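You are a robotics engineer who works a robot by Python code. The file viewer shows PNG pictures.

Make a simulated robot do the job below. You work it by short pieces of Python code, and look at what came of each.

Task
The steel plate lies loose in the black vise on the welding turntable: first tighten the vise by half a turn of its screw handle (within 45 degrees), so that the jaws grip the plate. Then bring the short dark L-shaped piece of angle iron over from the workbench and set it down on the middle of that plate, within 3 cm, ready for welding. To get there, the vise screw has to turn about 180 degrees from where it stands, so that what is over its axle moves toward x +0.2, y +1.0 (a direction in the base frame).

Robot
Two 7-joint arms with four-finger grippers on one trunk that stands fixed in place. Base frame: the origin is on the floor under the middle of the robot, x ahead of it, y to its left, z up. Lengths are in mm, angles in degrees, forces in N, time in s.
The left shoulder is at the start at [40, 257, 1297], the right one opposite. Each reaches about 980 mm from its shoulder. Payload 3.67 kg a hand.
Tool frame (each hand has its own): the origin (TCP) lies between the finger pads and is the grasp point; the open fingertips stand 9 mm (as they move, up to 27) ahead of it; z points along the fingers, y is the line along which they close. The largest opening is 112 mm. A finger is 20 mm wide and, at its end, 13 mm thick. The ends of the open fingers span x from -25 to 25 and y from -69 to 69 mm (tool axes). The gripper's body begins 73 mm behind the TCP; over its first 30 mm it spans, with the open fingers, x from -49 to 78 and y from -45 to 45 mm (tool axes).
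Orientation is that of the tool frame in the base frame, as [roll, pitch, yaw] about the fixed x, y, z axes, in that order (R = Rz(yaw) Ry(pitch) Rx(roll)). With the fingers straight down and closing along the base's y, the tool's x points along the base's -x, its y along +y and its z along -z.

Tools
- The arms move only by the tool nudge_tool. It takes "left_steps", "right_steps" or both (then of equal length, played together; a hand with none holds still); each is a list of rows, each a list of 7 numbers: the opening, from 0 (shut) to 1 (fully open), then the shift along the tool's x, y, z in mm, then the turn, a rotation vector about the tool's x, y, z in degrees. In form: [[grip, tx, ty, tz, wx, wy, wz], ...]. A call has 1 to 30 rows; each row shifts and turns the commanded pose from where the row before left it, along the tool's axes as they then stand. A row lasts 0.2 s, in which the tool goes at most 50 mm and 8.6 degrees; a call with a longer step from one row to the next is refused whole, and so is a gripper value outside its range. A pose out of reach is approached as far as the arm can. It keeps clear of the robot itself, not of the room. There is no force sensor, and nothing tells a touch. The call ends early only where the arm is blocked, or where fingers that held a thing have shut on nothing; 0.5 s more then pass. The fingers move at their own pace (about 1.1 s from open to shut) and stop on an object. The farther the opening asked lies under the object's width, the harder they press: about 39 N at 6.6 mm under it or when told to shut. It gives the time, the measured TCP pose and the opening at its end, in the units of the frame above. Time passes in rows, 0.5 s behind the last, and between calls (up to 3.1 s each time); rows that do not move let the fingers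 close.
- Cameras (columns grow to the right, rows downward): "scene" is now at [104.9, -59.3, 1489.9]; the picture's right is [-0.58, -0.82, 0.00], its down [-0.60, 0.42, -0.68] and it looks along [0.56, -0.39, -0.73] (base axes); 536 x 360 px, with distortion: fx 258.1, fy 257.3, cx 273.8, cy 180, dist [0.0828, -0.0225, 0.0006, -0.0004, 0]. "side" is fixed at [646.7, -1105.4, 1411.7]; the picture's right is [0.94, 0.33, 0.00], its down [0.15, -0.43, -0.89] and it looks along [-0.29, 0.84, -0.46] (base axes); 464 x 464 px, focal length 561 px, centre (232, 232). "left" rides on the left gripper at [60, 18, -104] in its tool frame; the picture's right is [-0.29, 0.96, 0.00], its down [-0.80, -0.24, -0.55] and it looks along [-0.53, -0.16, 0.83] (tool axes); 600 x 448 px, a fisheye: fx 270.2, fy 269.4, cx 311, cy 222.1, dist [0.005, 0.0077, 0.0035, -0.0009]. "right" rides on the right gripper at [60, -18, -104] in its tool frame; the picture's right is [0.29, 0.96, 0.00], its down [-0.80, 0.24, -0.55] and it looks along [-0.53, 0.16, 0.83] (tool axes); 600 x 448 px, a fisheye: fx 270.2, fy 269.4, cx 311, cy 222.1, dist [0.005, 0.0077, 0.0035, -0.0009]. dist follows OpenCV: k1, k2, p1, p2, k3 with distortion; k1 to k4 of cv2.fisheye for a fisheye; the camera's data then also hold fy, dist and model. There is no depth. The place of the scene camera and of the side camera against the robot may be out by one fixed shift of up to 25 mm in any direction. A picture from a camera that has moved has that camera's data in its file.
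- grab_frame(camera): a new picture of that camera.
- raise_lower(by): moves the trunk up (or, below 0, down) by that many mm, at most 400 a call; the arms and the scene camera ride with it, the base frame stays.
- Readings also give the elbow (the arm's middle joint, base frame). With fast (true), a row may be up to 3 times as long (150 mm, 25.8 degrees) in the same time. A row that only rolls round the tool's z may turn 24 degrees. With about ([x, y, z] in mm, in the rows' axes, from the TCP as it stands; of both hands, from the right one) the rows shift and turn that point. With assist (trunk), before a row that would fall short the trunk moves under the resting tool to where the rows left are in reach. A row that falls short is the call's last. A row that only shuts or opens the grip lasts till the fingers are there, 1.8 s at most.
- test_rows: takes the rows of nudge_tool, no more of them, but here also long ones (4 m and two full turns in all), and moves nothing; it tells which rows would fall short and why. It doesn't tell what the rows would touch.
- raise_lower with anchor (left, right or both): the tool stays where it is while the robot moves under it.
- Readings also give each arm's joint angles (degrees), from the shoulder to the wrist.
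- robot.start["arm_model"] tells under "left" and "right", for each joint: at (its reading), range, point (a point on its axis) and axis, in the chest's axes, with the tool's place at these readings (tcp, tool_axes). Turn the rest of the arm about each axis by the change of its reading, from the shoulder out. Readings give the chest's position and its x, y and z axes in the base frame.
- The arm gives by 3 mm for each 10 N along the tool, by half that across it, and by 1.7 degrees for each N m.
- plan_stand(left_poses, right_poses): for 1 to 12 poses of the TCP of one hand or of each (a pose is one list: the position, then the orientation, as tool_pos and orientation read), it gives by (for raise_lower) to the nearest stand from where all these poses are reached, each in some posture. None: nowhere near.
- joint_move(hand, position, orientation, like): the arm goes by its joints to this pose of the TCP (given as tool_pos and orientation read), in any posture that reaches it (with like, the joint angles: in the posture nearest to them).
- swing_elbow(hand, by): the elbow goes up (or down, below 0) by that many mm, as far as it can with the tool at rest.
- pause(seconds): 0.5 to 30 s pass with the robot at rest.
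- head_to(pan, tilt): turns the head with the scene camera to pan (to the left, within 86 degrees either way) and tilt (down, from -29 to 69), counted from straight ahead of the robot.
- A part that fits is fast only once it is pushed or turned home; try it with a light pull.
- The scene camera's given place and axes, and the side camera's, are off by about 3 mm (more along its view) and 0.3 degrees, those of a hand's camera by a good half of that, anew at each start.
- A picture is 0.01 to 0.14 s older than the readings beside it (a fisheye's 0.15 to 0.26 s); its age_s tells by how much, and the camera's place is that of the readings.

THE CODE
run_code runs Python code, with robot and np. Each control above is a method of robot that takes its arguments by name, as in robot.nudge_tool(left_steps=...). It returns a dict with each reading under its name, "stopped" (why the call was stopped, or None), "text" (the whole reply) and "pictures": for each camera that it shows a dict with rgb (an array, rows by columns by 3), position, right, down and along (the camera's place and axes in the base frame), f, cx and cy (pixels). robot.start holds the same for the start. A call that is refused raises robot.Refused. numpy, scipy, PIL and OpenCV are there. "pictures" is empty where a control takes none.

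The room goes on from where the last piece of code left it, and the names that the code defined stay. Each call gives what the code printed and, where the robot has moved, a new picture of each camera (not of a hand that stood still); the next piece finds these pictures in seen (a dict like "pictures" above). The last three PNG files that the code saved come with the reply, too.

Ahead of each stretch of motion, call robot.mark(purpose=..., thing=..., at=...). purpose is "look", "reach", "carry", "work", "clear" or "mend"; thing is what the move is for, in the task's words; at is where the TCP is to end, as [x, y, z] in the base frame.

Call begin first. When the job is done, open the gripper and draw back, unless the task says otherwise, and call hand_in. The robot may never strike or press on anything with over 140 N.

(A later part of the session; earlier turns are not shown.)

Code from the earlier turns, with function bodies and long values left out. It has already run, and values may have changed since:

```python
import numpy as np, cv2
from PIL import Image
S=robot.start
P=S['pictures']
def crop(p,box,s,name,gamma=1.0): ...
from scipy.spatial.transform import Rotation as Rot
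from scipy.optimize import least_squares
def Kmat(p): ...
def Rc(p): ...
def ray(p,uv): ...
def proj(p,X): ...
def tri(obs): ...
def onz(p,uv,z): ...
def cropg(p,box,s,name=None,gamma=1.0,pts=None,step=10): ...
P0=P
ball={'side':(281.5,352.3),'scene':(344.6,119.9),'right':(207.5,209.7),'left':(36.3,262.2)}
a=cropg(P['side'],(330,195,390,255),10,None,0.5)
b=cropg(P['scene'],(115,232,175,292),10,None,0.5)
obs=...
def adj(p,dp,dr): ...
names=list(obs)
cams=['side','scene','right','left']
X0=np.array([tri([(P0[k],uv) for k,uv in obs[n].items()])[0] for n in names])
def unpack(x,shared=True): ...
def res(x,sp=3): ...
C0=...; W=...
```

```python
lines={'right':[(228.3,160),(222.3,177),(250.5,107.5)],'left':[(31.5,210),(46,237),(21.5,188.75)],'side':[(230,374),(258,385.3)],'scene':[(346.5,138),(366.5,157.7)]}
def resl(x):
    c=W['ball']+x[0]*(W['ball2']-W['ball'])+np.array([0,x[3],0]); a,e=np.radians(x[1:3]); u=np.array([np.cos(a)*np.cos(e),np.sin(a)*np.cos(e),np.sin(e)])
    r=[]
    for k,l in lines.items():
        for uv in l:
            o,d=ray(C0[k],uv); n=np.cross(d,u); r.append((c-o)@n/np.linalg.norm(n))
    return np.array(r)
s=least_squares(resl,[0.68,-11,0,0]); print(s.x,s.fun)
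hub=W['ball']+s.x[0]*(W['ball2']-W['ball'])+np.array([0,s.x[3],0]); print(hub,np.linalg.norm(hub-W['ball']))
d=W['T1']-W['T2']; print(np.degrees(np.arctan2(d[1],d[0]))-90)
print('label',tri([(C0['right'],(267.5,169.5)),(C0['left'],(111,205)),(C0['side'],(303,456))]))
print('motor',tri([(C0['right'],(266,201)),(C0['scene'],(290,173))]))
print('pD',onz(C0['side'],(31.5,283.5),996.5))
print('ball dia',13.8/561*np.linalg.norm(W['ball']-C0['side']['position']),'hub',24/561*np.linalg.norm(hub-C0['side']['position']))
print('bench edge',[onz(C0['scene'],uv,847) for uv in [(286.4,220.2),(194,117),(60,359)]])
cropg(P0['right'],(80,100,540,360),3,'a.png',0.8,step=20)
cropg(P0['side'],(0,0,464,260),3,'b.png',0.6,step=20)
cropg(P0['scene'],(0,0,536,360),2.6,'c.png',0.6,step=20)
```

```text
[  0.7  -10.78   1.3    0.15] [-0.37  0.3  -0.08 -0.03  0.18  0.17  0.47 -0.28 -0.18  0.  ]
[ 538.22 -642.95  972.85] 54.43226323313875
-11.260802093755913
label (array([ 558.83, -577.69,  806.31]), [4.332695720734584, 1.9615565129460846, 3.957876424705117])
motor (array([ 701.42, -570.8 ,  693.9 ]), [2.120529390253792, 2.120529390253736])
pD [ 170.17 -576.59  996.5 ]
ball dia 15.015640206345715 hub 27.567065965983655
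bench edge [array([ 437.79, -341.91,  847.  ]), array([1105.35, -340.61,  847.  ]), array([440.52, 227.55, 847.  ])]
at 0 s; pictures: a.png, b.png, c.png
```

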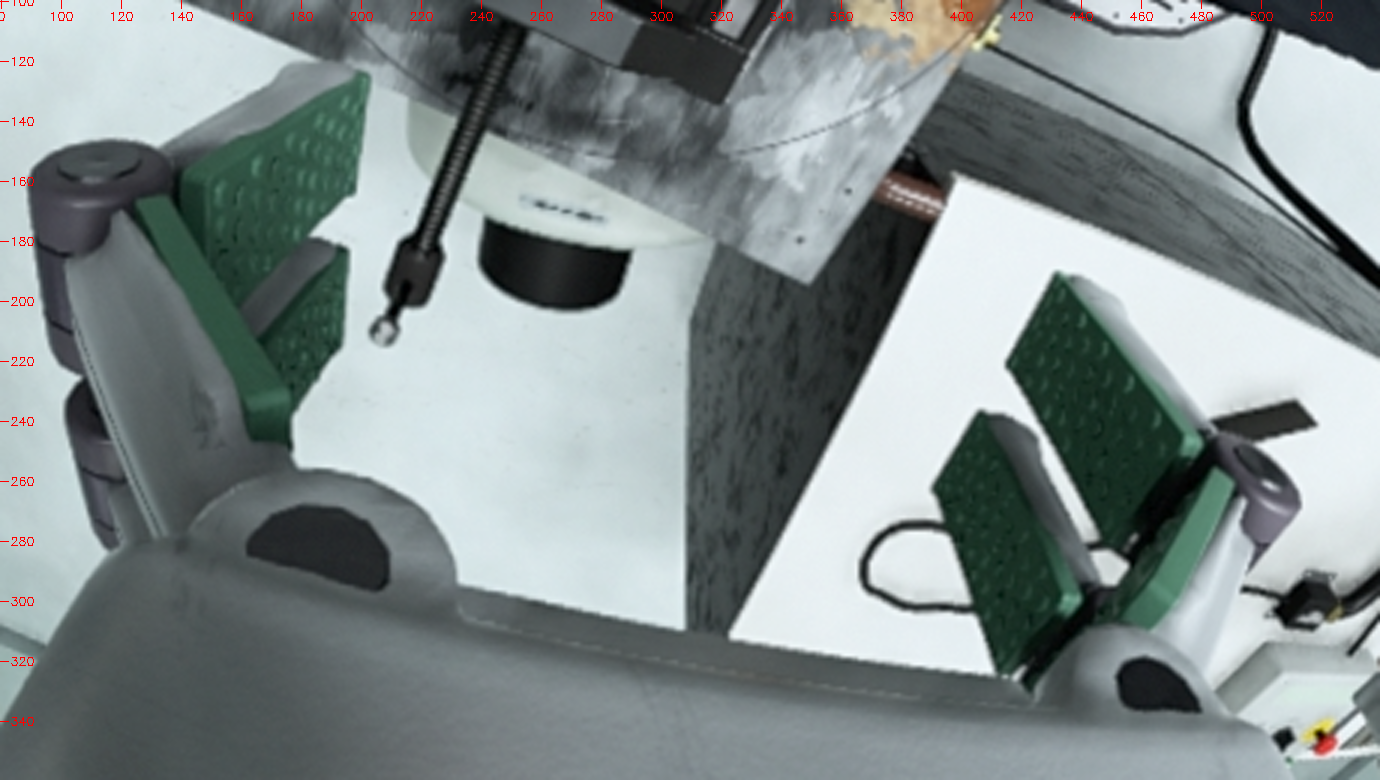

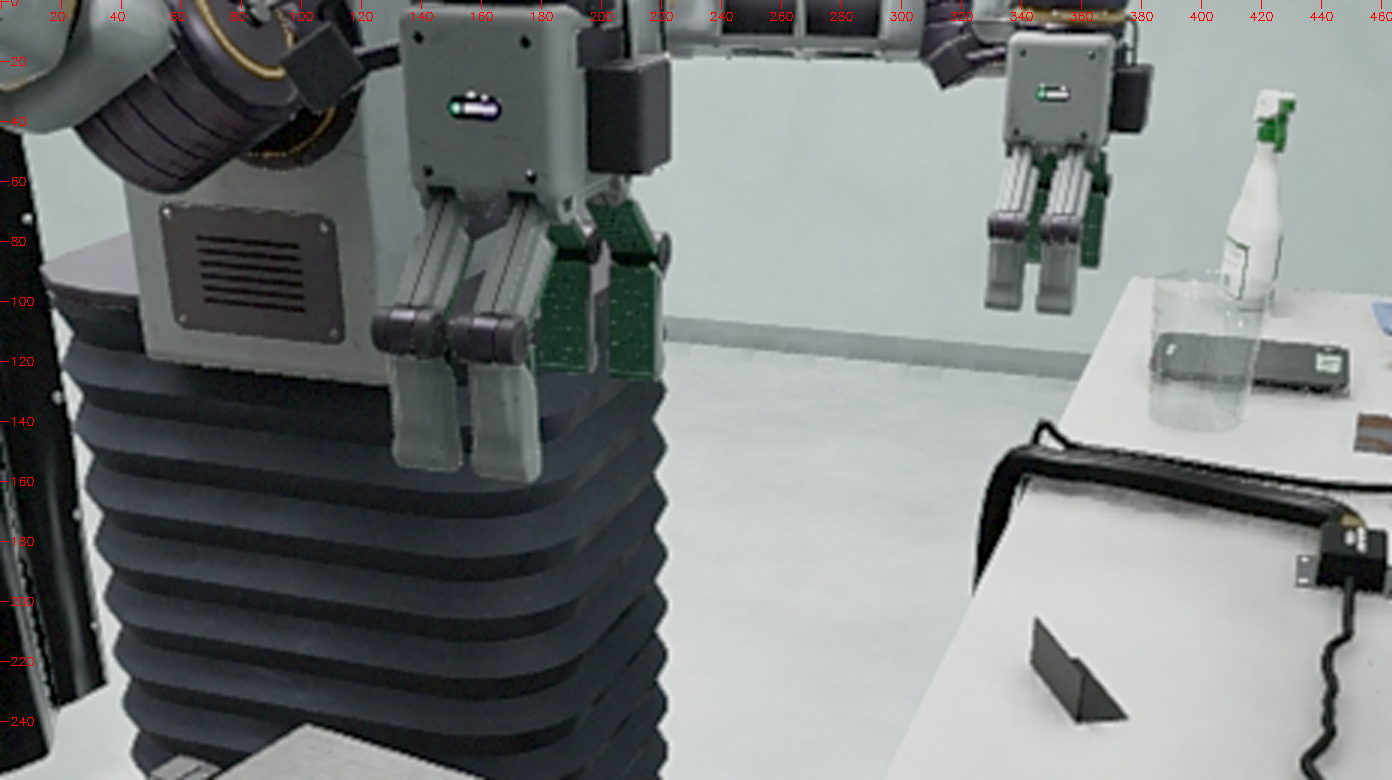

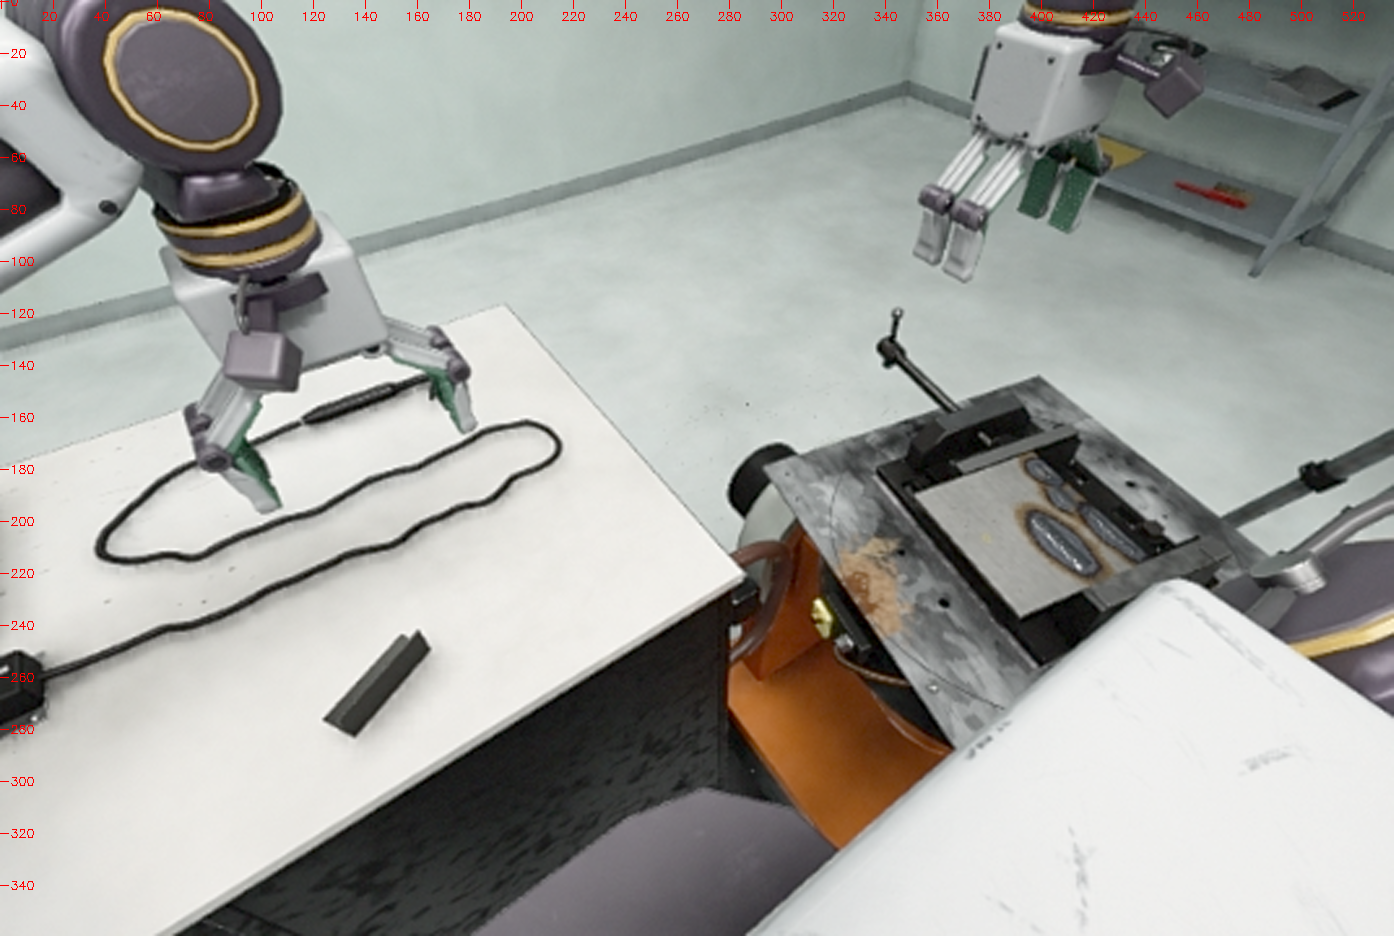

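```python
print('rod knob',tri([(C0['scene'],(507,182)),(C0['right'],(134,11))]))
for uv in [(481,220),(500,218),(535,193)]:
    for z in (1350,1250,1150,1050,1000):
        X=onz(C0['scene'],uv,z); print(uv,X,proj(C0['side'],X)[0],proj(C0['right'],X)[0])
cropg(P0['scene'],(436,150,536,290),8,'a.png',0.7,step=20)
cropg(P0['right'],(0,0,300,200),4,'b.png',0.8,step=20)
```

```text
rod knob (array([ 211.99, -899.32,  900.68]), [72.73672075447686, 72.73672075447692])
(481, 220) [ 104.84 -223.57 1350.  ] [ 98.31 -15.28] [830.32 108.1 ]
(481, 220) [ 107.48 -338.97 1250.  ] [67.38 59.81] [713.67 -23.29]
(481, 220) [ 110.13 -454.36 1150.  ] [ 32.55 144.37] [ 524.72 -108.27]
(481, 220) [ 112.78 -569.75 1050.  ] [ -6.96 240.3 ] [ 359.92 -114.02]
(481, 220) [ 114.1  -627.44 1000.  ] [-28.78 293.27] [ 303.77 -103.26]
(500, 218) [  99.02 -234.78 1350.  ] [ 91.54 -14.93] [833.25  94.41]
(500, 218) [  97.64 -357.92 1250.  ] [54.71 61.58] [706.47 -52.62]
(500, 218) [  96.26 -481.07 1150.  ] [ 12.63 148.98] [ 499.31 -138.78]
(500, 218) [  94.88 -604.21 1050.  ] [-35.89 249.77] [ 331.08 -134.83]
(500, 218) [  94.19 -665.78 1000.  ] [-63.05 306.18] [ 276.74 -120.64]
(535, 193) [  96.09 -275.85 1350.  ] [ 75.82 -13.3 ] [839.63  58.66]
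(535, 193) [  92.69 -427.4  1250.  ] [22.83 70.06] [ 659.22 -140.76]
(535, 193) [  89.29 -578.96 1150.  ] [-41.95 171.98] [ 376.85 -201.62]
(535, 193) [  85.88 -730.51 1050.  ] [-122.97  299.42] [ 214.85 -153.59]
(535, 193) [  84.18 -806.29 1000.  ] [-171.6   375.92] [ 172.41 -129.27]
at 0 s; pictures: a.png, b.png
```

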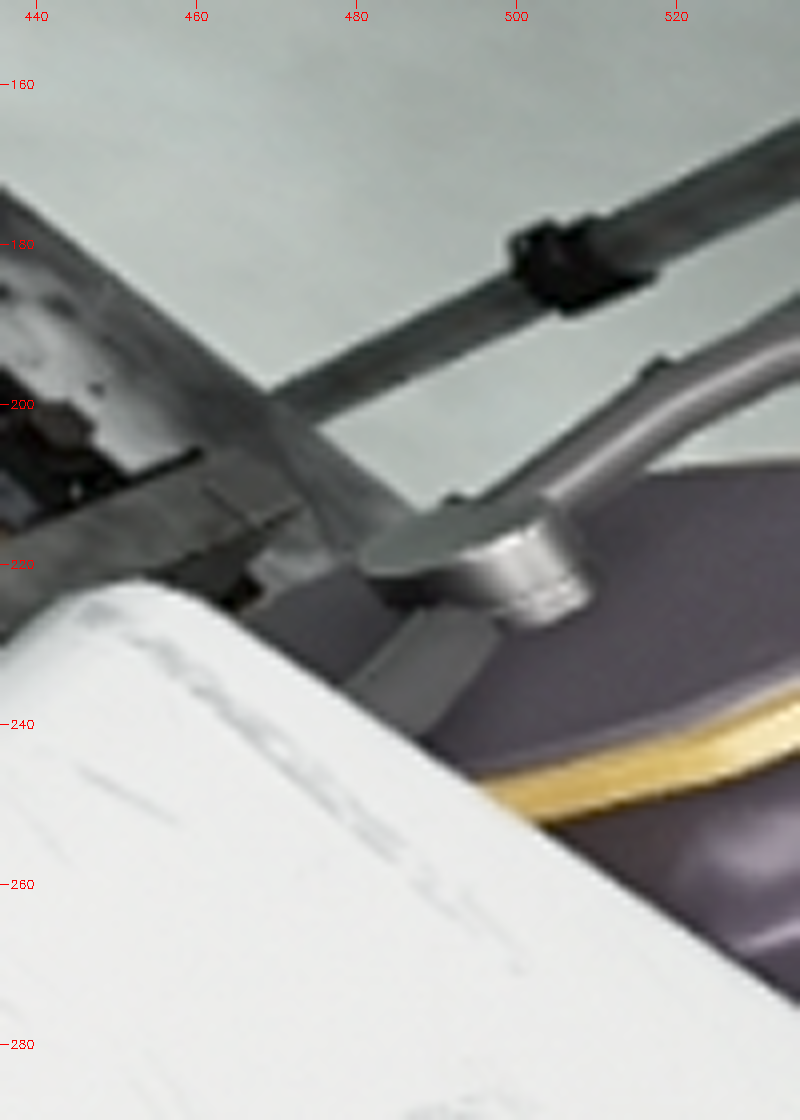

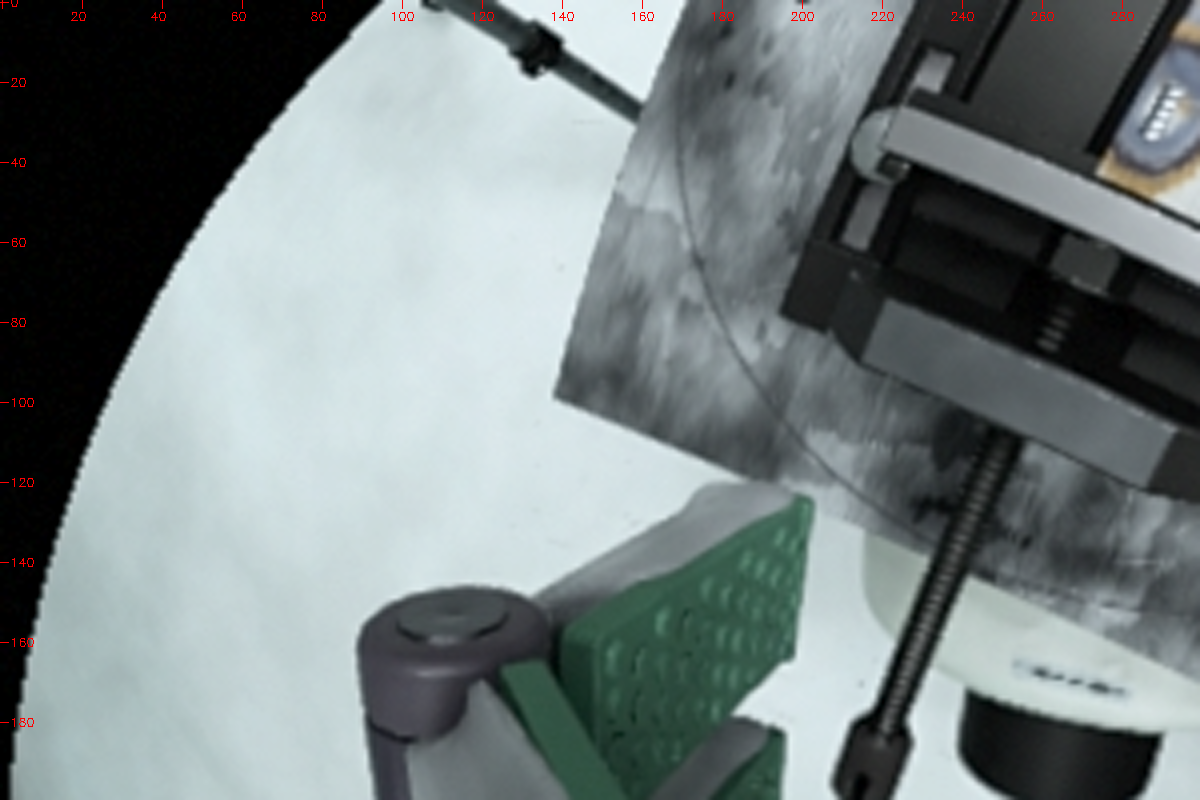

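```python
AM=S['arm_model']
def fk(q,hand='right',st=None):
    st=st or S; m=AM[hand]; R=np.eye(3); t=np.zeros(3); pts=[]
    for i in range(7):
        p=np.array(m['point'][i]); a=np.array(m['axis'][i]); a=a/np.linalg.norm(a)
        pts.append(R@p+t)
        Ri=Rot.from_rotvec(a*np.radians(q[i]-m['at'][i])).as_matrix()
        t=R@(p-Ri@p)+t; R=R@Ri
    Cx=np.array(st['chest axes']).T; c=np.array(st['chest position'])
    return Cx@(R@np.array(m['tcp'])+t)+c, Cx@R@np.array(m['tool_axes']).T, np.array(pts)@Cx.T+c
def ik(p,R,q0,hand='right',st=None):
    rg=np.array(AM[hand]['range'])
    def f(q):
        a,B,_=fk(q,hand,st); return np.r_[a-p,5*np.degrees(Rot.from_matrix(B@R.T).as_rotvec()),0.05*(q-q0)]
    s=least_squares(f,np.clip(q0,rg[:,0]+.1,rg[:,1]-.1),bounds=(rg[:,0],rg[:,1])); return s.x,np.linalg.norm(s.fun[:6])
def pose(st,hand='right'):
    return np.array(st[hand+'_tool_pos']),Rot.from_euler('xyz',st[hand+'_orientation'],degrees=True).as_matrix()
def rows_from(p0,R0,poses,grips):
    rows=[]
    if np.isscalar(grips): grips=[grips]*len(poses)
    for (p,R),g in zip(poses,grips):
        rows.append([float(g)]+(R0.T@(p-p0)).tolist()+np.degrees(Rot.from_matrix(R0.T@R).as_rotvec()).tolist()); p0,R0=p,R
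    return rows
def slerp(Ra,Rb,s): return Ra@Rot.from_rotvec(s*Rot.from_matrix(Ra.T@Rb).as_rotvec()).as_matrix()
def line(a,b,n=None,ds=42,da=7.5):
    if n is None: n=int(np.ceil(max(np.linalg.norm(b[0]-a[0])/ds,np.degrees(Rot.from_matrix(a[1].T@b[1]).magnitude())/da,1)))
    return [(a[0]+(b[0]-a[0])*i/n,slerp(a[1],b[1],i/n)) for i in range(1,n+1)]
a=np.radians(-11.25); U=np.array([np.cos(a),np.sin(a),0]); Z=np.array([0,0,1.]); V=np.cross(Z,U)
def Rphi(phi):
    f=np.radians(phi); z=-(np.cos(f)*Z+np.sin(f)*V); y=-U; return np.array([np.cross(y,z),y,z]).T
b=W['ball']-hub; th0=np.degrees(np.arctan2(b@V,b@Z)); rad=np.hypot(b@V,b@Z); print(th0,rad,b@U)
def crank(th,phi,off=np.array([15,0,10.])):
    R=Rphi(phi); t=np.radians(th); return hub+rad*(np.cos(t)*Z+np.sin(t)*V)-R@off,R
for ph0,ph1 in [(-30,70),(-10,70)]:
    g=crank(th0,ph0); pre=(g[0]-g[1][:,2]*60,g[1])
    path=line(pose(S),pre)+line(pre,g)+[crank(th0+180*s,ph0+(ph1-ph0)*s) for s in np.linspace(0,1,11)[1:]]
    q=np.array(S['right_joint angles'])
    for p,R in path:
        q,e=ik(p,R,q); print(p.round(),q.round(),round(e,1),fk(q)[2][3].round(),fk(q)[2][5].round())
    print(robot.test_rows(right_steps=rows_from(*pose(S),path,0.4))['text'])
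# pad geometry in the tool frame
p,R=pose(S)
for uv,y in [((202.5,123.5),-56),((198,164),-56),((147,158),-56),((195,182.5),-56),((194.5,213),-56),((433,190.5),56),((415,221),56),((475,249),56),((407,236.5),56),((390.5,263),56)]:
    o,d=ray(P0['right'],uv); o=R.T@(o-p); d=R.T@d; print(uv,o+d*(y-o[1])/d[1])
print(o)
```

```text
2.943068541044484 54.4321243956658 0.12294086575409598
[ 397. -547. 1216.] [ 31. 117. -27. 111. 116. -86.   1.] 0.0 [ -11. -575. 1440.] [ 389. -554. 1438.]
[ 409. -558. 1205.] [ 31. 115. -29. 109. 115. -84.  -7.] 0.0 [  -6. -582. 1426.] [ 395. -573. 1426.]
[ 422. -568. 1194.] [ 32. 112. -30. 106. 115. -83. -16.] 0.0 [   1. -588. 1413.] [ 402. -592. 1414.]
[ 434. -579. 1183.] [ 32. 110. -31. 102. 115. -82. -24.] 0.0 [   9. -594. 1398.] [ 409. -611. 1401.]
[ 447. -589. 1172.] [ 33. 106. -32.  99. 115. -82. -33.] 0.0 [  18. -599. 1382.] [ 418. -631. 1388.]
[ 459. -599. 1161.] [ 32. 103. -32.  94. 115. -83. -42.] 0.0 [  30. -603. 1364.] [ 428. -651. 1374.]
[ 472. -610. 1150.] [ 32.  99. -31.  90. 114. -85. -50.] 0.0 [  44. -607. 1343.] [ 439. -672. 1360.]
[ 484. -620. 1139.] [ 33.  94. -29.  84. 113. -88. -59.] 0.0 [  60. -609. 1318.] [ 451. -692. 1346.]
[ 497. -631. 1128.] [ 35.  88. -28.  78. 110. -92. -67.] 0.0 [  80. -607. 1289.] [ 465. -712. 1332.]
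[ 509. -641. 1117.] [ 39.  81. -28.  72. 106. -96. -76.] 0.0 [ 104. -602. 1263.] [ 480. -732. 1317.]
[ 522. -651. 1106.] [  44.   76.  -29.   64.  102. -101.  -86.] 0.0 [ 132. -593. 1243.] [ 496. -751. 1302.]
[ 534. -662. 1095.] [  51.   70.  -31.   54.   97. -105.  -96.] 0.0 [ 164. -581. 1232.] [ 513. -770. 1287.]
[ 537. -647. 1069.] [  46.   70.  -31.   57.   99. -101.  -95.] 0.0 [ 156. -582. 1225.] [ 516. -756. 1261.]
[ 540. -632. 1043.] [ 43.  70. -31.  60. 101. -97. -95.] 0.0 [ 151. -582. 1217.] [ 519. -741. 1235.]
[ 544. -613. 1038.] [ 42.  72. -33.  70.  94. -94. -87.] 0.0 [ 142. -586. 1223.] [ 529. -688. 1246.]
[ 547. -597. 1028.] [ 42.  72. -36.  77.  86. -93. -81.] 0.0 [ 143. -586. 1223.] [ 540. -634. 1246.]
[ 550. -583. 1013.] [ 43.  71. -39.  82.  76. -94. -74.] 0.0 [ 150. -583. 1217.] [ 550. -583. 1234.]
[ 552. -575.  994.] [ 44.  69. -43.  86.  65. -96. -69.] 0.0 [ 160. -576. 1207.] [ 559. -537. 1212.]
[ 552. -572.  974.] [ 45.  66. -47.  87.  55. -98. -65.] 0.0 [ 172. -568. 1196.] [ 567. -498. 1182.]
[ 552. -575.  955.] [  46.   63.  -52.   86.   45. -100.  -63.] 0.0 [ 185. -558. 1184.] [ 573. -467. 1146.]
[ 550. -584.  937.] [  46.   60.  -57.   84.   36. -103.  -61.] 0.0 [ 196. -548. 1173.] [ 578. -444. 1106.]
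[ 547. -597.  922.] [  47.   57.  -62.   81.   27. -105.  -59.] 0.0 [ 207. -537. 1162.] [ 580. -430. 1065.]
[ 544. -613.  912.] [  47.   55.  -67.   77.   19. -106.  -58.] 0.0 [ 216. -527. 1153.] [ 582. -425. 1023.]
[ 541. -631.  908.] [  48.   52.  -71.   71.   12. -108.  -57.] 0.0 [ 225. -516. 1145.] [ 581. -427.  984.]
every row is in reach
[ 399. -546. 1216.] [ 29. 117. -25. 111. 115. -87.   1.] 0.0 [  -4. -576. 1440.] [ 396. -549. 1437.]
[ 413. -555. 1204.] [ 27. 114. -24. 108. 113. -87.  -7.] 0.0 [   7. -584. 1426.] [ 407. -561. 1425.]
[ 427. -564. 1192.] [ 26. 110. -23. 105. 111. -87. -15.] 0.0 [  19. -590. 1410.] [ 419. -573. 1413.]
[ 441. -574. 1181.] [ 24. 107. -21. 102. 109. -87. -23.] 0.0 [  31. -596. 1392.] [ 432. -586. 1402.]
[ 455. -583. 1169.] [ 21. 103. -18.  99. 106. -89. -31.] 0.0 [  44. -602. 1371.] [ 445. -598. 1390.]
[ 469. -592. 1157.] [ 18.  97. -13.  95. 102. -92. -39.] 0.0 [  59. -607. 1340.] [ 458. -611. 1378.]
[ 483. -601. 1145.] [ 24.  87. -13.  92.  94. -98. -47.] 0.1 [  79. -607. 1287.] [ 472. -624. 1365.]
[ 497. -610. 1134.] [  30.   81.  -15.   87.   88. -102.  -56.] 0.0 [  98. -603. 1258.] [ 486. -637. 1353.]
[ 511. -619. 1122.] [  34.   77.  -17.   83.   85. -104.  -66.] 0.0 [ 117. -596. 1239.] [ 501. -650. 1341.]
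[ 525. -628. 1110.] [  39.   73.  -20.   78.   81. -105.  -75.] 0.0 [ 136. -589. 1226.] [ 516. -663. 1329.]
[ 539. -638. 1099.] [  43.   69.  -22.   72.   78. -106.  -86.] 0.0 [ 155. -581. 1218.] [ 532. -675. 1317.]
[ 540. -633. 1069.] [  39.   69.  -22.   73.   79. -102.  -85.] 0.0 [ 150. -581. 1211.] [ 533. -670. 1287.]
[ 541. -627. 1040.] [ 36.  69. -22.  73.  79. -99. -85.] 0.0 [ 146. -580. 1203.] [ 534. -665. 1258.]
[ 545. -610. 1034.] [ 37.  68. -25.  79.  72. -99. -80.] 0.0 [ 148. -579. 1201.] [ 543. -617. 1256.]
[ 548. -594. 1024.] [  38.   67.  -29.   84.   65. -100.  -75.] 0.0 [ 155. -575. 1195.] [ 552. -571. 1244.]
[ 550. -582. 1009.] [  39.   65.  -33.   86.   57. -102.  -71.] 0.0 [ 164. -568. 1186.] [ 561. -529. 1224.]
[ 552. -574.  991.] [  40.   63.  -37.   88.   49. -103.  -68.] 0.0 [ 173. -560. 1177.] [ 568. -493. 1196.]
[ 552. -572.  971.] [  40.   60.  -42.   88.   41. -105.  -66.] 0.0 [ 183. -552. 1166.] [ 574. -463. 1163.]
[ 552. -575.  952.] [  41.   58.  -47.   86.   33. -106.  -64.] 0.0 [ 192. -543. 1157.] [ 578. -442. 1127.]
[ 550. -584.  935.] [  42.   56.  -51.   83.   26. -107.  -63.] 0.0 [ 199. -534. 1148.] [ 581. -428. 1089.]
[ 547. -597.  921.] [  42.   54.  -55.   80.   19. -107.  -62.] 0.0 [ 206. -526. 1141.] [ 582. -421. 1051.]
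[ 544. -614.  912.] [  43.   52.  -59.   76.   13. -108.  -61.] 0.0 [ 212. -519. 1134.] [ 582. -422. 1016.]
[ 541. -631.  908.] [  43.   51.  -63.   71.    7. -108.  -60.] 0.0 [ 217. -512. 1129.] [ 581. -427.  984.]
every row is in reach
(202.5, 123.5) [ 26.79 -56.     6.1 ]
(198, 164) [  7.28 -56.     6.95]
(147, 158) [ 28.31 -56.   -39.  ]
(195, 182.5) [ -1.5  -56.     5.17]
(194.5, 213) [-20.46 -56.     7.69]
(433, 190.5) [24.59 56.   11.79]
(415, 221) [ 4.73 56.   12.73]
(475, 249) [ 23.98  56.   -34.17]
(407, 236.5) [-5.32 56.   11.86]
(390.5, 263) [-25.85  56.    12.23]
[  61.   -18.7 -101.8]
at 0 s; pictures: scene, side
```

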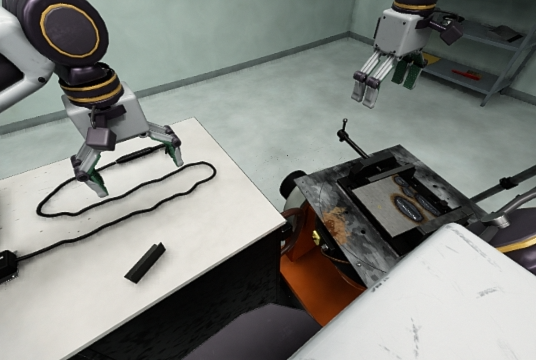

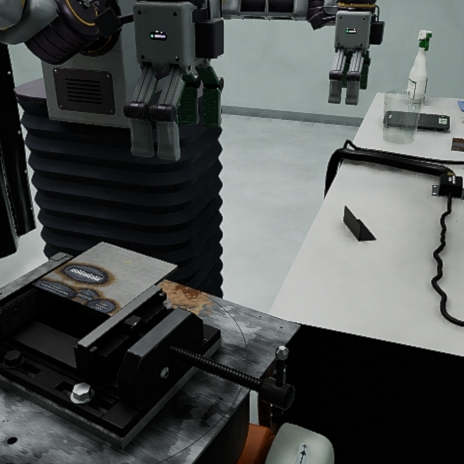

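```python
OFF=np.array([15,0,8.]); ph0,ph1=-30,50
g=crank(th0,ph0,OFF); pre=(g[0]-g[1][:,2]*50,g[1])
path=line(pose(S),pre,da=8.2)
robot.mark(purpose='reach',thing='vise screw handle',at=g[0].round(1).tolist())
r=robot.nudge_tool(right_steps=rows_from(*pose(S),path,0.4)); cmd=pre
print(r['text'],pre[0],r['pictures'].keys())
```

```text
t: 3.5
left_tool_pos: [504.9, -55.5, 1173.2]
left_orientation: [179.9, -0.1, -179.9]
left_gripper_width: 112.1
left_joint angles: [87.9, 15.1, -74.2, 93.6, 88.8, -105.3, 78.0]
left_elbow: [386.7, 320.9, 1294.0]
right_tool_pos: [530.8, -655.8, 1084.2]
right_orientation: [-179.9, 30.0, -101.3]
right_gripper_width: 44.8
right_joint angles: [45.6, 72.2, -28.9, 59.1, 100.1, -102.3, -94.7]
right_elbow: [147.4, -584.8, 1229.7]
right joints allow a turn about the tool's z of: [260.0, -70.0]
trunk travel left (down, up): [-418.0, 96.0]
chest position: [5.3, -3.7, 1295.4]
chest axes: [[1.0, 0.0001, -0.0044], [-0.0001, 1.0, 0.0027], [0.0044, -0.0027, 1.0]]
head pan, tilt: [-35.3, 46.7] [ 535.64 -655.91 1084.94] dict_keys([])
at 3 s; pictures: scene, right, side
```

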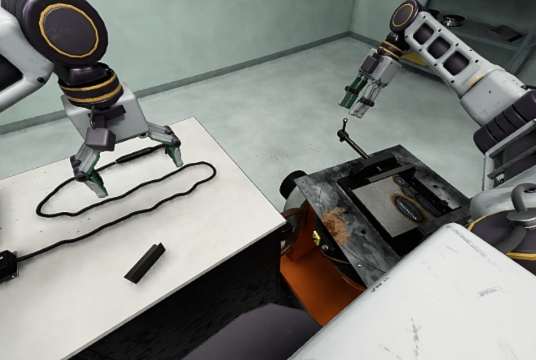

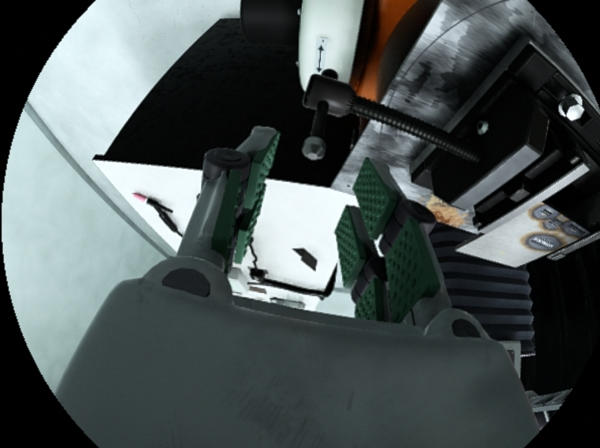

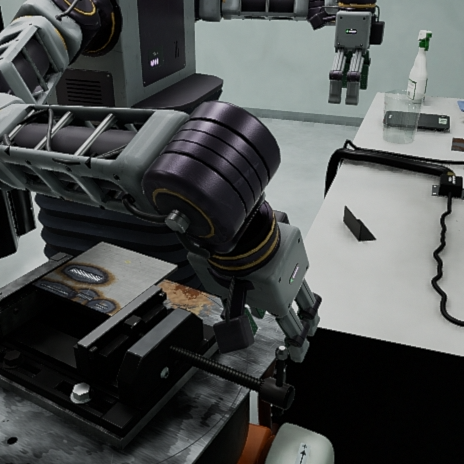

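```python
P1=dict(seen); r1=r
p,R=pose(r)
print('fk',fk(r['right_joint angles'],st=r)[0],p,'start',fk(S['right_joint angles'])[0],S['right_tool_pos'])
print({k:v for k,v in P1['right'].items() if k!='rgb'}); print(R.T@(P1['right']['position']-p))
ks=['ball','ball2','pA','pB','pC','T1','d1','d2','bc']
pts=proj(P1['right'],[W[k] for k in ks]+[hub]); print(dict(zip(ks+['hub'],pts.round(1).tolist())))
cropg(P1['right'],(230,55,420,260),5,'a.png',0.6,pts=pts)
cropg(P1['right'],(400,130,600,290),5,'b.png',0.6,pts=pts)
tips=[p+R@np.array([x,y,25]) for x in(-25,-5,5,25) for y in (-22.4,22.4)]
a=cropg(P1['side'],(255,305,335,395),8,None,0.6,pts=proj(C0['side'],tips)); b=cropg(P1['scene'],(315,60,395,150),8,None,0.6,pts=proj(C0['scene'],tips))
Image.fromarray(np.hstack([a,b])).save('c.png')
```

```text
fk [ 528.3  -652.71 1087.42] [ 530.8 -655.8 1084.2] start [ 379.4  -534.95 1229.67] [384.5, -537.0, 1227.3]
{'position': array([ 529.4, -760.8, 1145.4]), 'right': array([-0.99, -0.06, -0.15]), 'down': array([-0.15,  0.45,  0.88]), 'along': array([ 0.02,  0.89, -0.46]), 'f': 270.2, 'cx': 311.0, 'cy': 222.1, 'fy': 269.4, 'dist': array([ 0.01,  0.01,  0.  , -0.  ]), 'model': 'fisheye', 'age_s': 0.159}
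[  58.81  -19.38 -104.59]
{'ball': [312.5, 140.0], 'ball2': [327.8, 71.1], 'pA': [515.6, 263.4], 'pB': [455.0, 247.3], 'pC': [541.3, 195.5], 'T1': [329.4, 185.4], 'd1': [347.9, 182.2], 'd2': [370.0, 192.4], 'bc': [367.7, 188.8], 'hub': [324.0, 88.1]}
at 3 s; pictures: a.png, b.png, c.png
```

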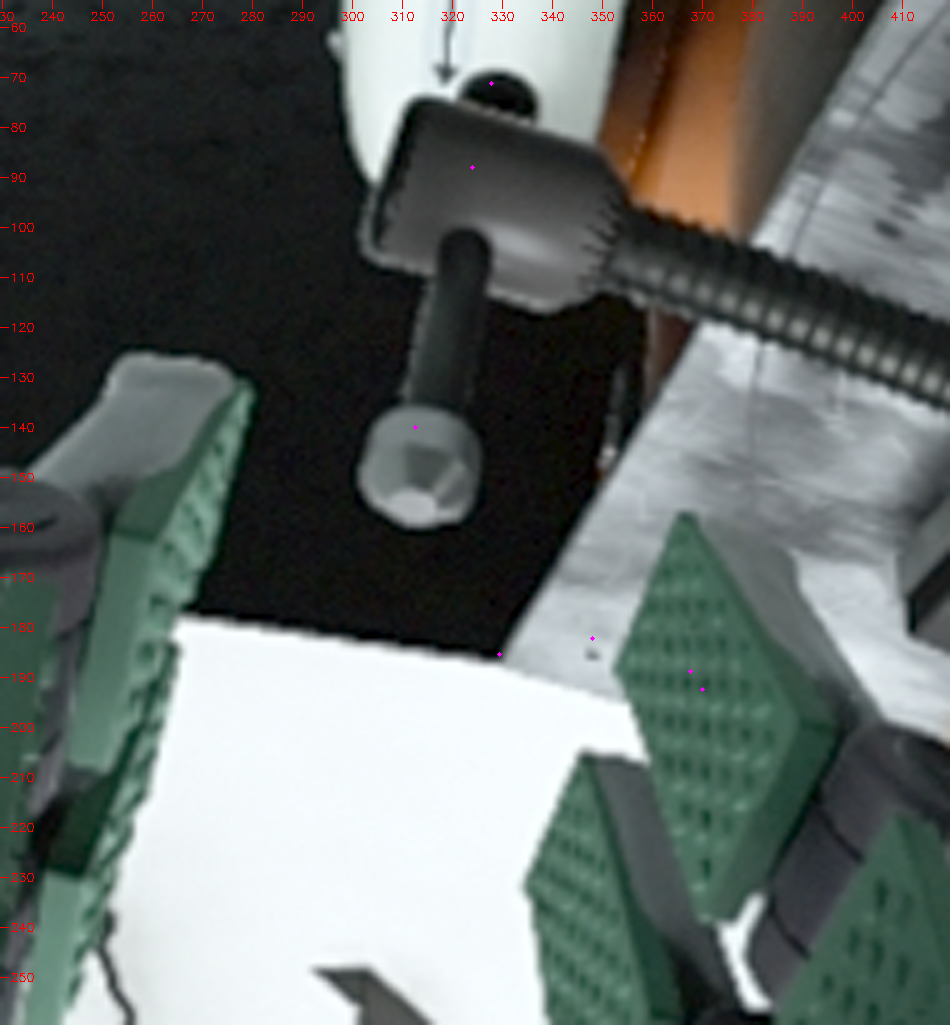

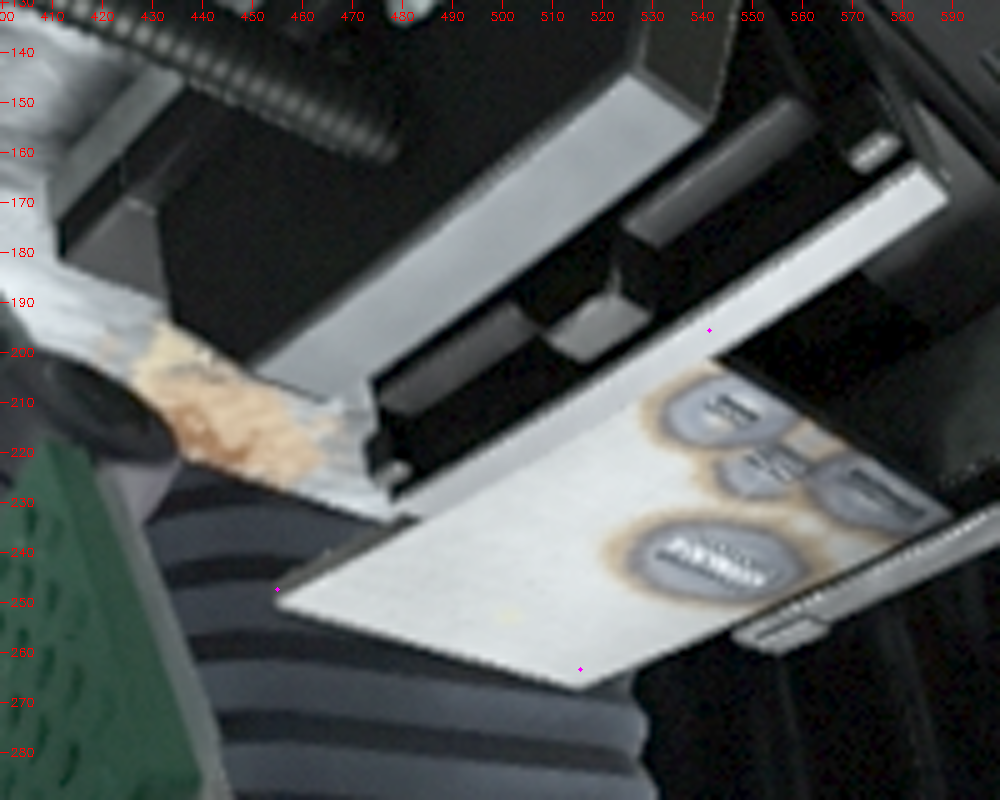

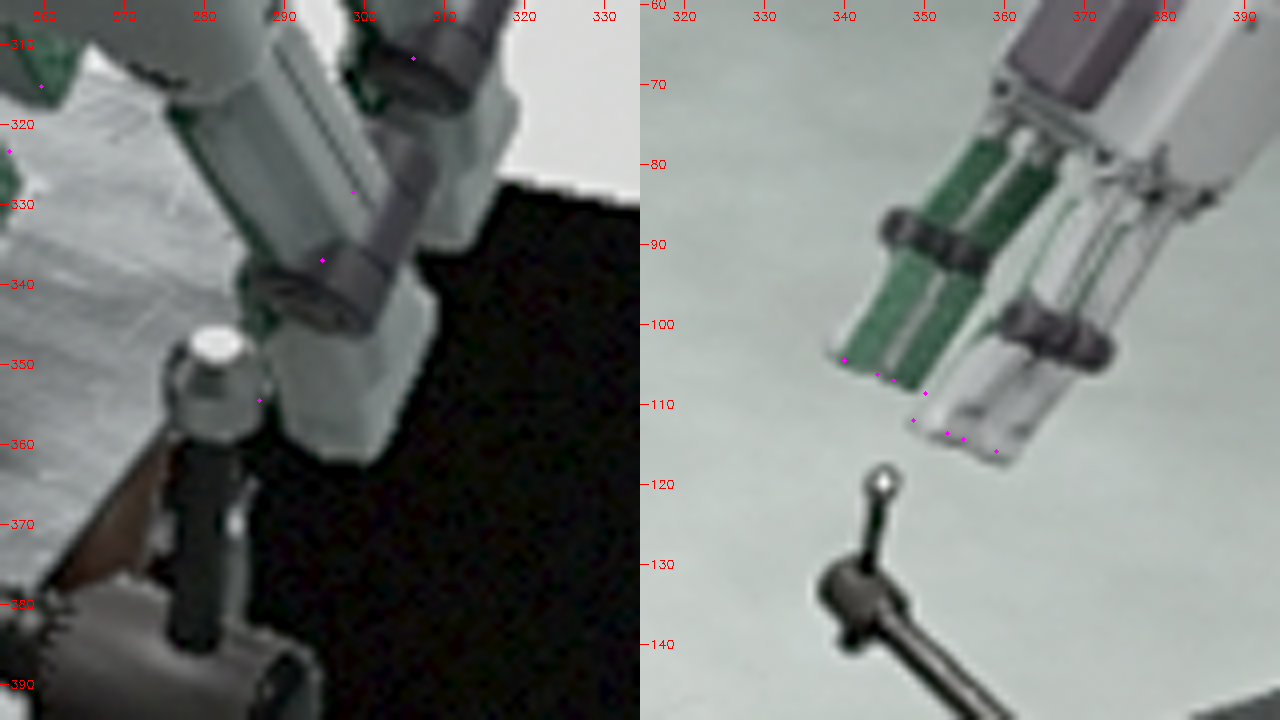

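```python
PP=dict(P0); PP['right1']=P1['right']
for k,uv in {'ball':(313.5,147.7),'ball2':(329,76.8),'d1':(348,185.6),'pB':(454.7,250.1),'pA':(515.3,267.5),'pC':(541.9,201.1)}.items(): obs[k]['right1']=uv
obs['pD']={'side':(31.5,283.5),'right1':(590.1,232.9)}
obs['j1']={'side':(85.75,347.5),'right':(219.75,36.25),'right1':(583.5,162.3)}
obs['j2']={'side':(77.25,343.25),'right':(224.25,25.75),'right1':(589.3,169.5)}
obs['k1']={'side':(142.25,356.25),'right':(215,89.75),'right1':(525.5,143.9)}
obs['k2']={'side':(127.25,350.25),'right':(222.25,74.75),'right1':(540.3,154.5)}
def BA(PP,obs,verbose=True):
    names=list(obs); cams=list(PP); nc=3+6*len(cams)
    X0=np.array([tri([(PP[k],uv) for k,uv in obs[n].items()])[0] for n in names])
    def unpack(x):
        return {k:adj(PP[k],x[3+6*i:6+6*i]+(x[:3] if k in('side','scene') else 0),x[6+6*i:9+6*i]) for i,k in enumerate(cams)},x[nc:].reshape(-1,3)
    idx={k:[i for i,n in enumerate(names) if k in obs[n]] for k in cams}
    uvs={k:np.array([obs[names[i]][k] for i in idx[k]]) for k in cams}
    def res(x):
        C,X=unpack(x); r=[x[:3]/12]
        for i,k in enumerate(cams):
            v=x[3+6*i:9+6*i]; h=k not in('side','scene')
            r+=[v[:3]/(1.5 if h else 4),v[3:]/(0.2 if h else 0.3),((proj(C[k],X[idx[k]])-uvs[k])/0.5).ravel()]
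        return np.concatenate(r)
    sol=least_squares(res,np.r_[np.zeros(nc),X0.ravel()]); C,X=unpack(sol.x); W=dict(zip(names,X))
    print(sol.cost,sol.x[:3]); 
    for k,v in zip(cams,sol.x[3:nc].reshape(-1,6)): print(k,v)
    if verbose:
        for n in names: print(n,W[n],{k:(proj(C[k],W[n])[0]-uv).round(1).tolist() for k,uv in obs[n].items()})
    return C,W
C0,W=BA(PP,obs)
lines['right1']=[(356,104.5),(418,127.5)]
s=least_squares(resl,[0.68,-11,0,0]); print(s.x,s.fun)
hub=W['ball']+s.x[0]*(W['ball2']-W['ball'])+np.array([0,s.x[3],0]); print(hub,np.linalg.norm(hub-W['ball']))
b=W['ball']-hub; th0=np.degrees(np.arctan2(b@V,b@Z)); rad=np.hypot(b@V,b@Z); print(th0,rad,b@U)
CT=np.array([60,-18,-104.]); RT=pose(S)[1].T@Rc(P0['right']); RT1=R.T@Rc(P1['right']); print(RT,RT1)
def in_tool(c,X): return CT+RT1@(Rc(c).T@(X-c['position']))
print('ball in tool',in_tool(C0['right1'],W['ball']),'by readings',R.T@(W['ball']-p))
```

```text
20.795439844437634 [-3.71  4.64  4.71]
scene [ 1.12 -2.79  0.89  0.03  0.11 -0.07]
right [-0.37  0.65  3.13  0.11 -0.04  0.03]
left [ 0.23 -0.09 -1.64  0.16 -0.    0.03]
side [-1.53  3.31 -0.36 -0.19 -0.1  -0.07]
right1 [ 0.2  -0.63 -1.56 -0.04 -0.12  0.06]
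ball [ 537.82 -638.43 1029.67] {'side': [-0.0, -0.0], 'scene': [0.3, -0.0], 'right': [0.0, 0.2], 'left': [0.2, -0.1], 'right1': [0.0, -0.0]}
ball2 [ 536.76 -642.48  951.8 ] {'scene': [0.2, 0.1], 'left': [0.2, 0.1], 'side': [-0.0, -0.2], 'right1': [0.0, -0.1]}
pA [ 197.01 -436.21  999.81] {'side': [-0.4, 0.2], 'scene': [-0.1, -0.6], 'right': [0.4, 0.0], 'right1': [-0.1, -0.4]}
pB [ 338.38 -464.3  1000.07] {'side': [0.0, 0.5], 'scene': [0.1, 0.2], 'right': [-0.1, 0.1], 'left': [0.1, -0.1], 'right1': [0.0, 0.6]}
pC [ 309.85 -604.13  999.57] {'side': [0.4, -0.1], 'scene': [-0.2, 0.4], 'right': [-0.5, -0.7], 'right1': [-0.3, 0.1]}
T1 [ 516.01 -425.21  909.8 ] {'side': [0.1, 0.2], 'scene': [-0.2, 0.0], 'right': [0.3, -0.2], 'left': [-0.2, 0.3]}
T2 [ 434.81 -830.94  909.2 ] {'scene': [-0.0, 0.2], 'right': [-0.1, 0.1], 'left': [-0.1, -0.1]}
d1 [ 490.42 -441.12  910.31] {'side': [-0.1, -0.1], 'scene': [-0.0, -0.3], 'right': [0.0, 0.0], 'left': [0.3, 0.1], 'right1': [0.2, -0.1]}
d2 [ 453.19 -425.52  910.67] {'side': [-0.0, 0.1], 'scene': [0.2, -0.2], 'right': [0.2, -0.1], 'left': [0.1, 0.1]}
h1 [ 332.81 -465.46  911.54] {'scene': [0.0, -0.0], 'left': [0.0, -0.0]}
h2 [ 265.62 -455.61  910.58] {'scene': [0.0, -0.0], 'left': [0.0, -0.0]}
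wb [ 211.71 -379.53  909.64] {'scene': [-0.0, -0.0], 'right': [0.0, -0.0]}
bc [ 439.46 -343.56  845.03] {'scene': [-0.0, 0.1], 'right': [-0.3, 0.5], 'left': [-0.1, -0.5]}
a_top_p [506.32  66.86 889.28] {'side': [0.1, 0.1], 'scene': [-0.7, -0.1], 'left': [-0.5, -0.2]}
a_bot_p [504.7   66.62 850.91] {'side': [-0.2, 0.1], 'scene': [-0.1, -0.1], 'left': [0.0, 0.0]}
a_out_p [538.99  85.15 852.  ] {'side': [0.2, -0.2], 'scene': [0.3, 0.4], 'left': [-0.0, 0.2]}
a_top_m [553.15 -19.33 890.37] {'side': [-0.2, 0.0], 'scene': [0.0, -0.1], 'left': [0.1, 0.1]}
a_bot_m [551.89 -20.21 850.6 ] {'side': [0.1, -0.1], 'scene': [0.3, 0.1], 'left': [0.1, 0.0]}
a_out_m [585.42  -2.09 853.06] {'side': [0.1, -0.1], 'scene': [0.2, 0.1], 'left': [0.1, -0.0]}
pD [ 170.45 -575.13  999.64] {'side': [-0.0, 0.1], 'right1': [-0.0, 0.1]}
j1 [ 314.82 -668.83 1000.24] {'side': [0.0, -0.2], 'right': [-0.0, -0.0], 'right1': [-0.0, -0.2]}
j2 [ 301.55 -665.84 1001.21] {'side': [-0.1, -0.6], 'right': [0.2, 0.3], 'right1': [0.2, -0.5]}
k1 [ 382.44 -660.31  998.47] {'side': [-0.2, 0.3], 'right': [0.1, 0.3], 'right1': [0.1, 0.2]}
k2 [ 361.27 -655.75  998.06] {'side': [0.1, 0.1], 'right': [-0.2, -0.4], 'right1': [-0.2, 0.1]}
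[  0.69 -10.77   1.28   0.29] [-0.59  0.08 -0.32  0.14  0.32  0.35  0.2  -0.6  -0.2  -0.1   0.4   0.76]
[ 537.09 -640.95  975.68] 54.05535577600727
2.7758138005024797 54.054874913504264 0.22800472830609148
[[ 0.29 -0.8  -0.53]
 [ 0.96  0.24  0.16]
 [ 0.   -0.55  0.83]] [[ 0.29 -0.8  -0.53]
 [ 0.96  0.24  0.16]
 [-0.   -0.55  0.83]]
ball in tool [11.16 -1.55 55.92] by readings [11.32 -3.38 56.43]
at 3 s; pictures: none, as the robot has not moved
```

```python
robot.mark(purpose='reach',thing='vise screw handle',at=crank(th0,ph0,OFF)[0].round(1).tolist())
r=robot.nudge_tool(right_steps=[[0.4,-2.8,-1.8,28,0,0,0],[0.35,-1.0,0,20,0,0,0],[0,0,0,0,0,0,0]])
print(r['text'],crank(th0,ph0,OFF)[0])
```

```text
t: 5.0
left_tool_pos: [503.7, -56.1, 1174.7]
left_orientation: [179.9, -0.1, -179.9]
left_gripper_width: 112.1
left_joint angles: [87.9, 15.1, -74.2, 93.4, 88.7, -105.3, 78.0]
left_elbow: [389.1, 318.7, 1296.0]
right_tool_pos: [539.0, -629.5, 1047.0]
right_orientation: [179.4, 30.1, -101.5]
right_gripper_width: 13.5
right_joint angles: [40.5, 71.4, -28.8, 62.4, 101.4, -97.5, -93.0]
right_elbow: [144.4, -582.8, 1218.5]
right joints allow a turn about the tool's z of: [260.0, -70.0]
trunk travel left (down, up): [-418.0, 96.0]
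chest position: [4.4, -3.2, 1296.8]
chest axes: [[1.0, -0.0003, -0.0036], [0.0003, 1.0, 0.0024], [0.0036, -0.0024, 1.0]]
head pan, tilt: [-35.3, 46.7] [ 539.35 -629.57 1044.1 ]
at 5 s; pictures: scene, right, side
```

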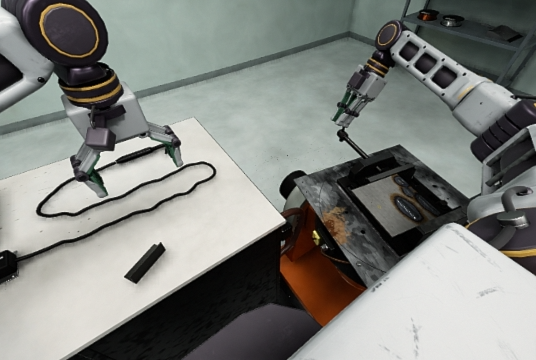

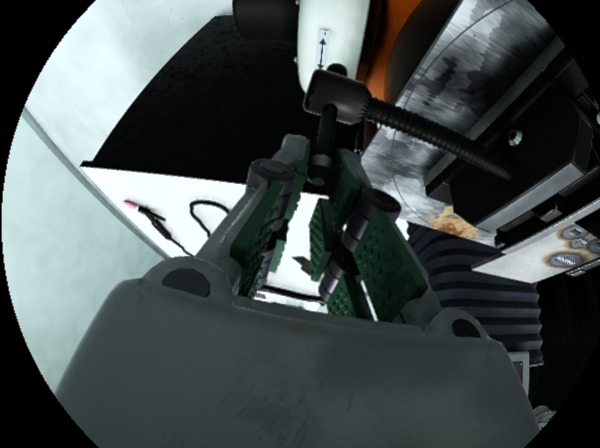

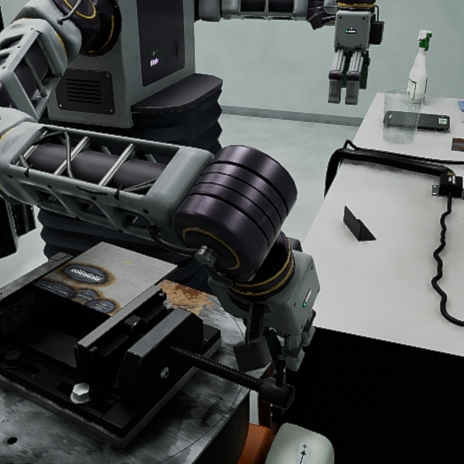

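```python
P2=dict(seen); r2=r
f=robot.grab_frame(camera='right'); print(f['text']); c=f['pictures']['right']
def tool_pose_from_cam(c):
    R=Rc(c)@RT1.T; return c['position']-R@CT,R
pc,Rcm=tool_pose_from_cam(c); print(pc,Rot.from_matrix(Rcm).as_euler('xyz',degrees=True))
pts=[pc+Rcm@np.array(v) for v in [(15,0,8),(25,-7,27),(25,7,27),(5,7,27),(25,7,-18),(5,7,-18)]]
cropg(c,(250,50,420,290),4.5,'a.png',0.5,pts=proj(c,pts))
```

```text
taken
[ 539.68 -629.36 1046.54] [ 179.51   29.98 -101.54]
at 5 s; pictures: a.png
```

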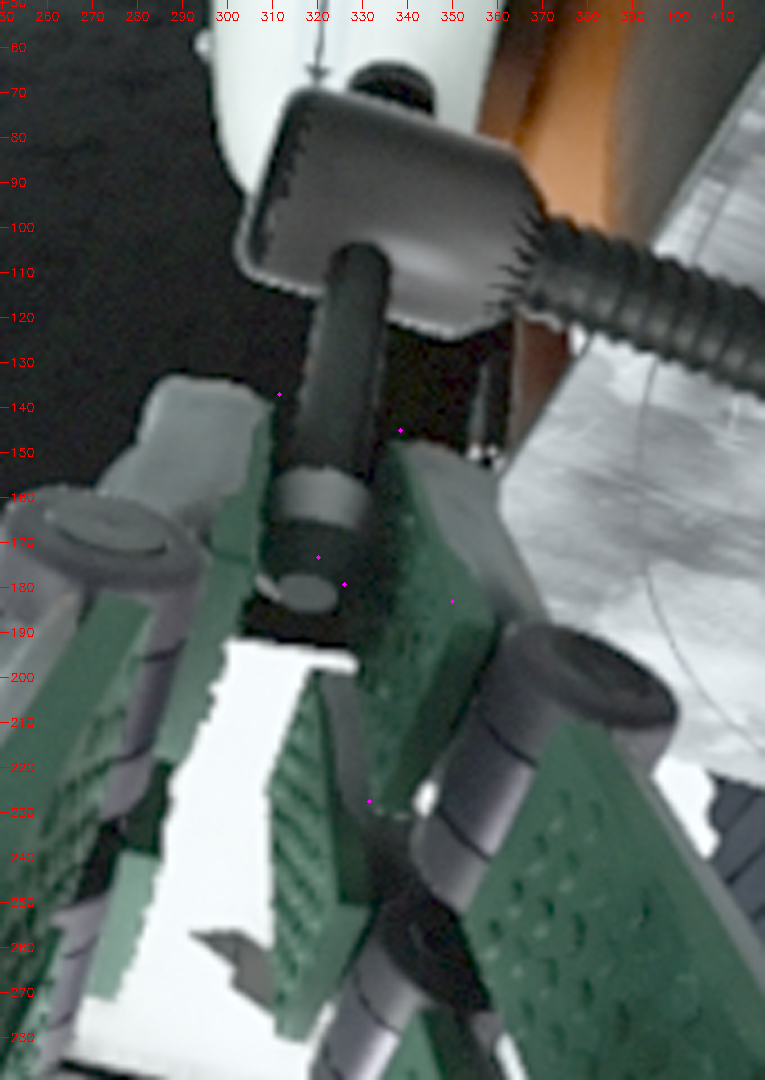

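```python
OFF=np.array([16.5,0,10.3])
def ck(d): return crank(th0+d,ph0+(ph1-ph0)*d/180,OFF)
robot.mark(purpose='work',thing='vise screw handle',at=ck(180)[0].round(1).tolist())
r=robot.nudge_tool(right_steps=rows_from(*ck(0),[ck(d) for d in (5,13,22,32,42,52,62,70)],0))
print(r['text'],ck(70)[0])
```

```text
t: 6.9
left_tool_pos: [503.5, -55.8, 1174.6]
left_orientation: [179.9, -0.1, -179.9]
left_gripper_width: 112.1
left_joint angles: [87.9, 14.8, -74.3, 93.2, 88.7, -105.3, 77.9]
left_elbow: [390.3, 315.5, 1296.7]
right_tool_pos: [549.9, -573.2, 1002.9]
right_orientation: [179.6, -1.3, -101.7]
right_gripper_width: 13.5
right_joint angles: [41.4, 70.7, -38.3, 84.5, 74.0, -93.9, -71.9]
right_elbow: [149.0, -582.6, 1214.2]
right joints allow a turn about the tool's z of: [260.0, -100.0]
trunk travel left (down, up): [-418.0, 96.0]
chest position: [4.4, -2.0, 1296.4]
chest axes: [[1.0, -0.0001, -0.003], [0.0001, 1.0, 0.0012], [0.003, -0.0012, 1.0]]
head pan, tilt: [-35.3, 46.7] [ 550.42 -573.94 1001.67]
at 7 s; pictures: scene, right, side
```

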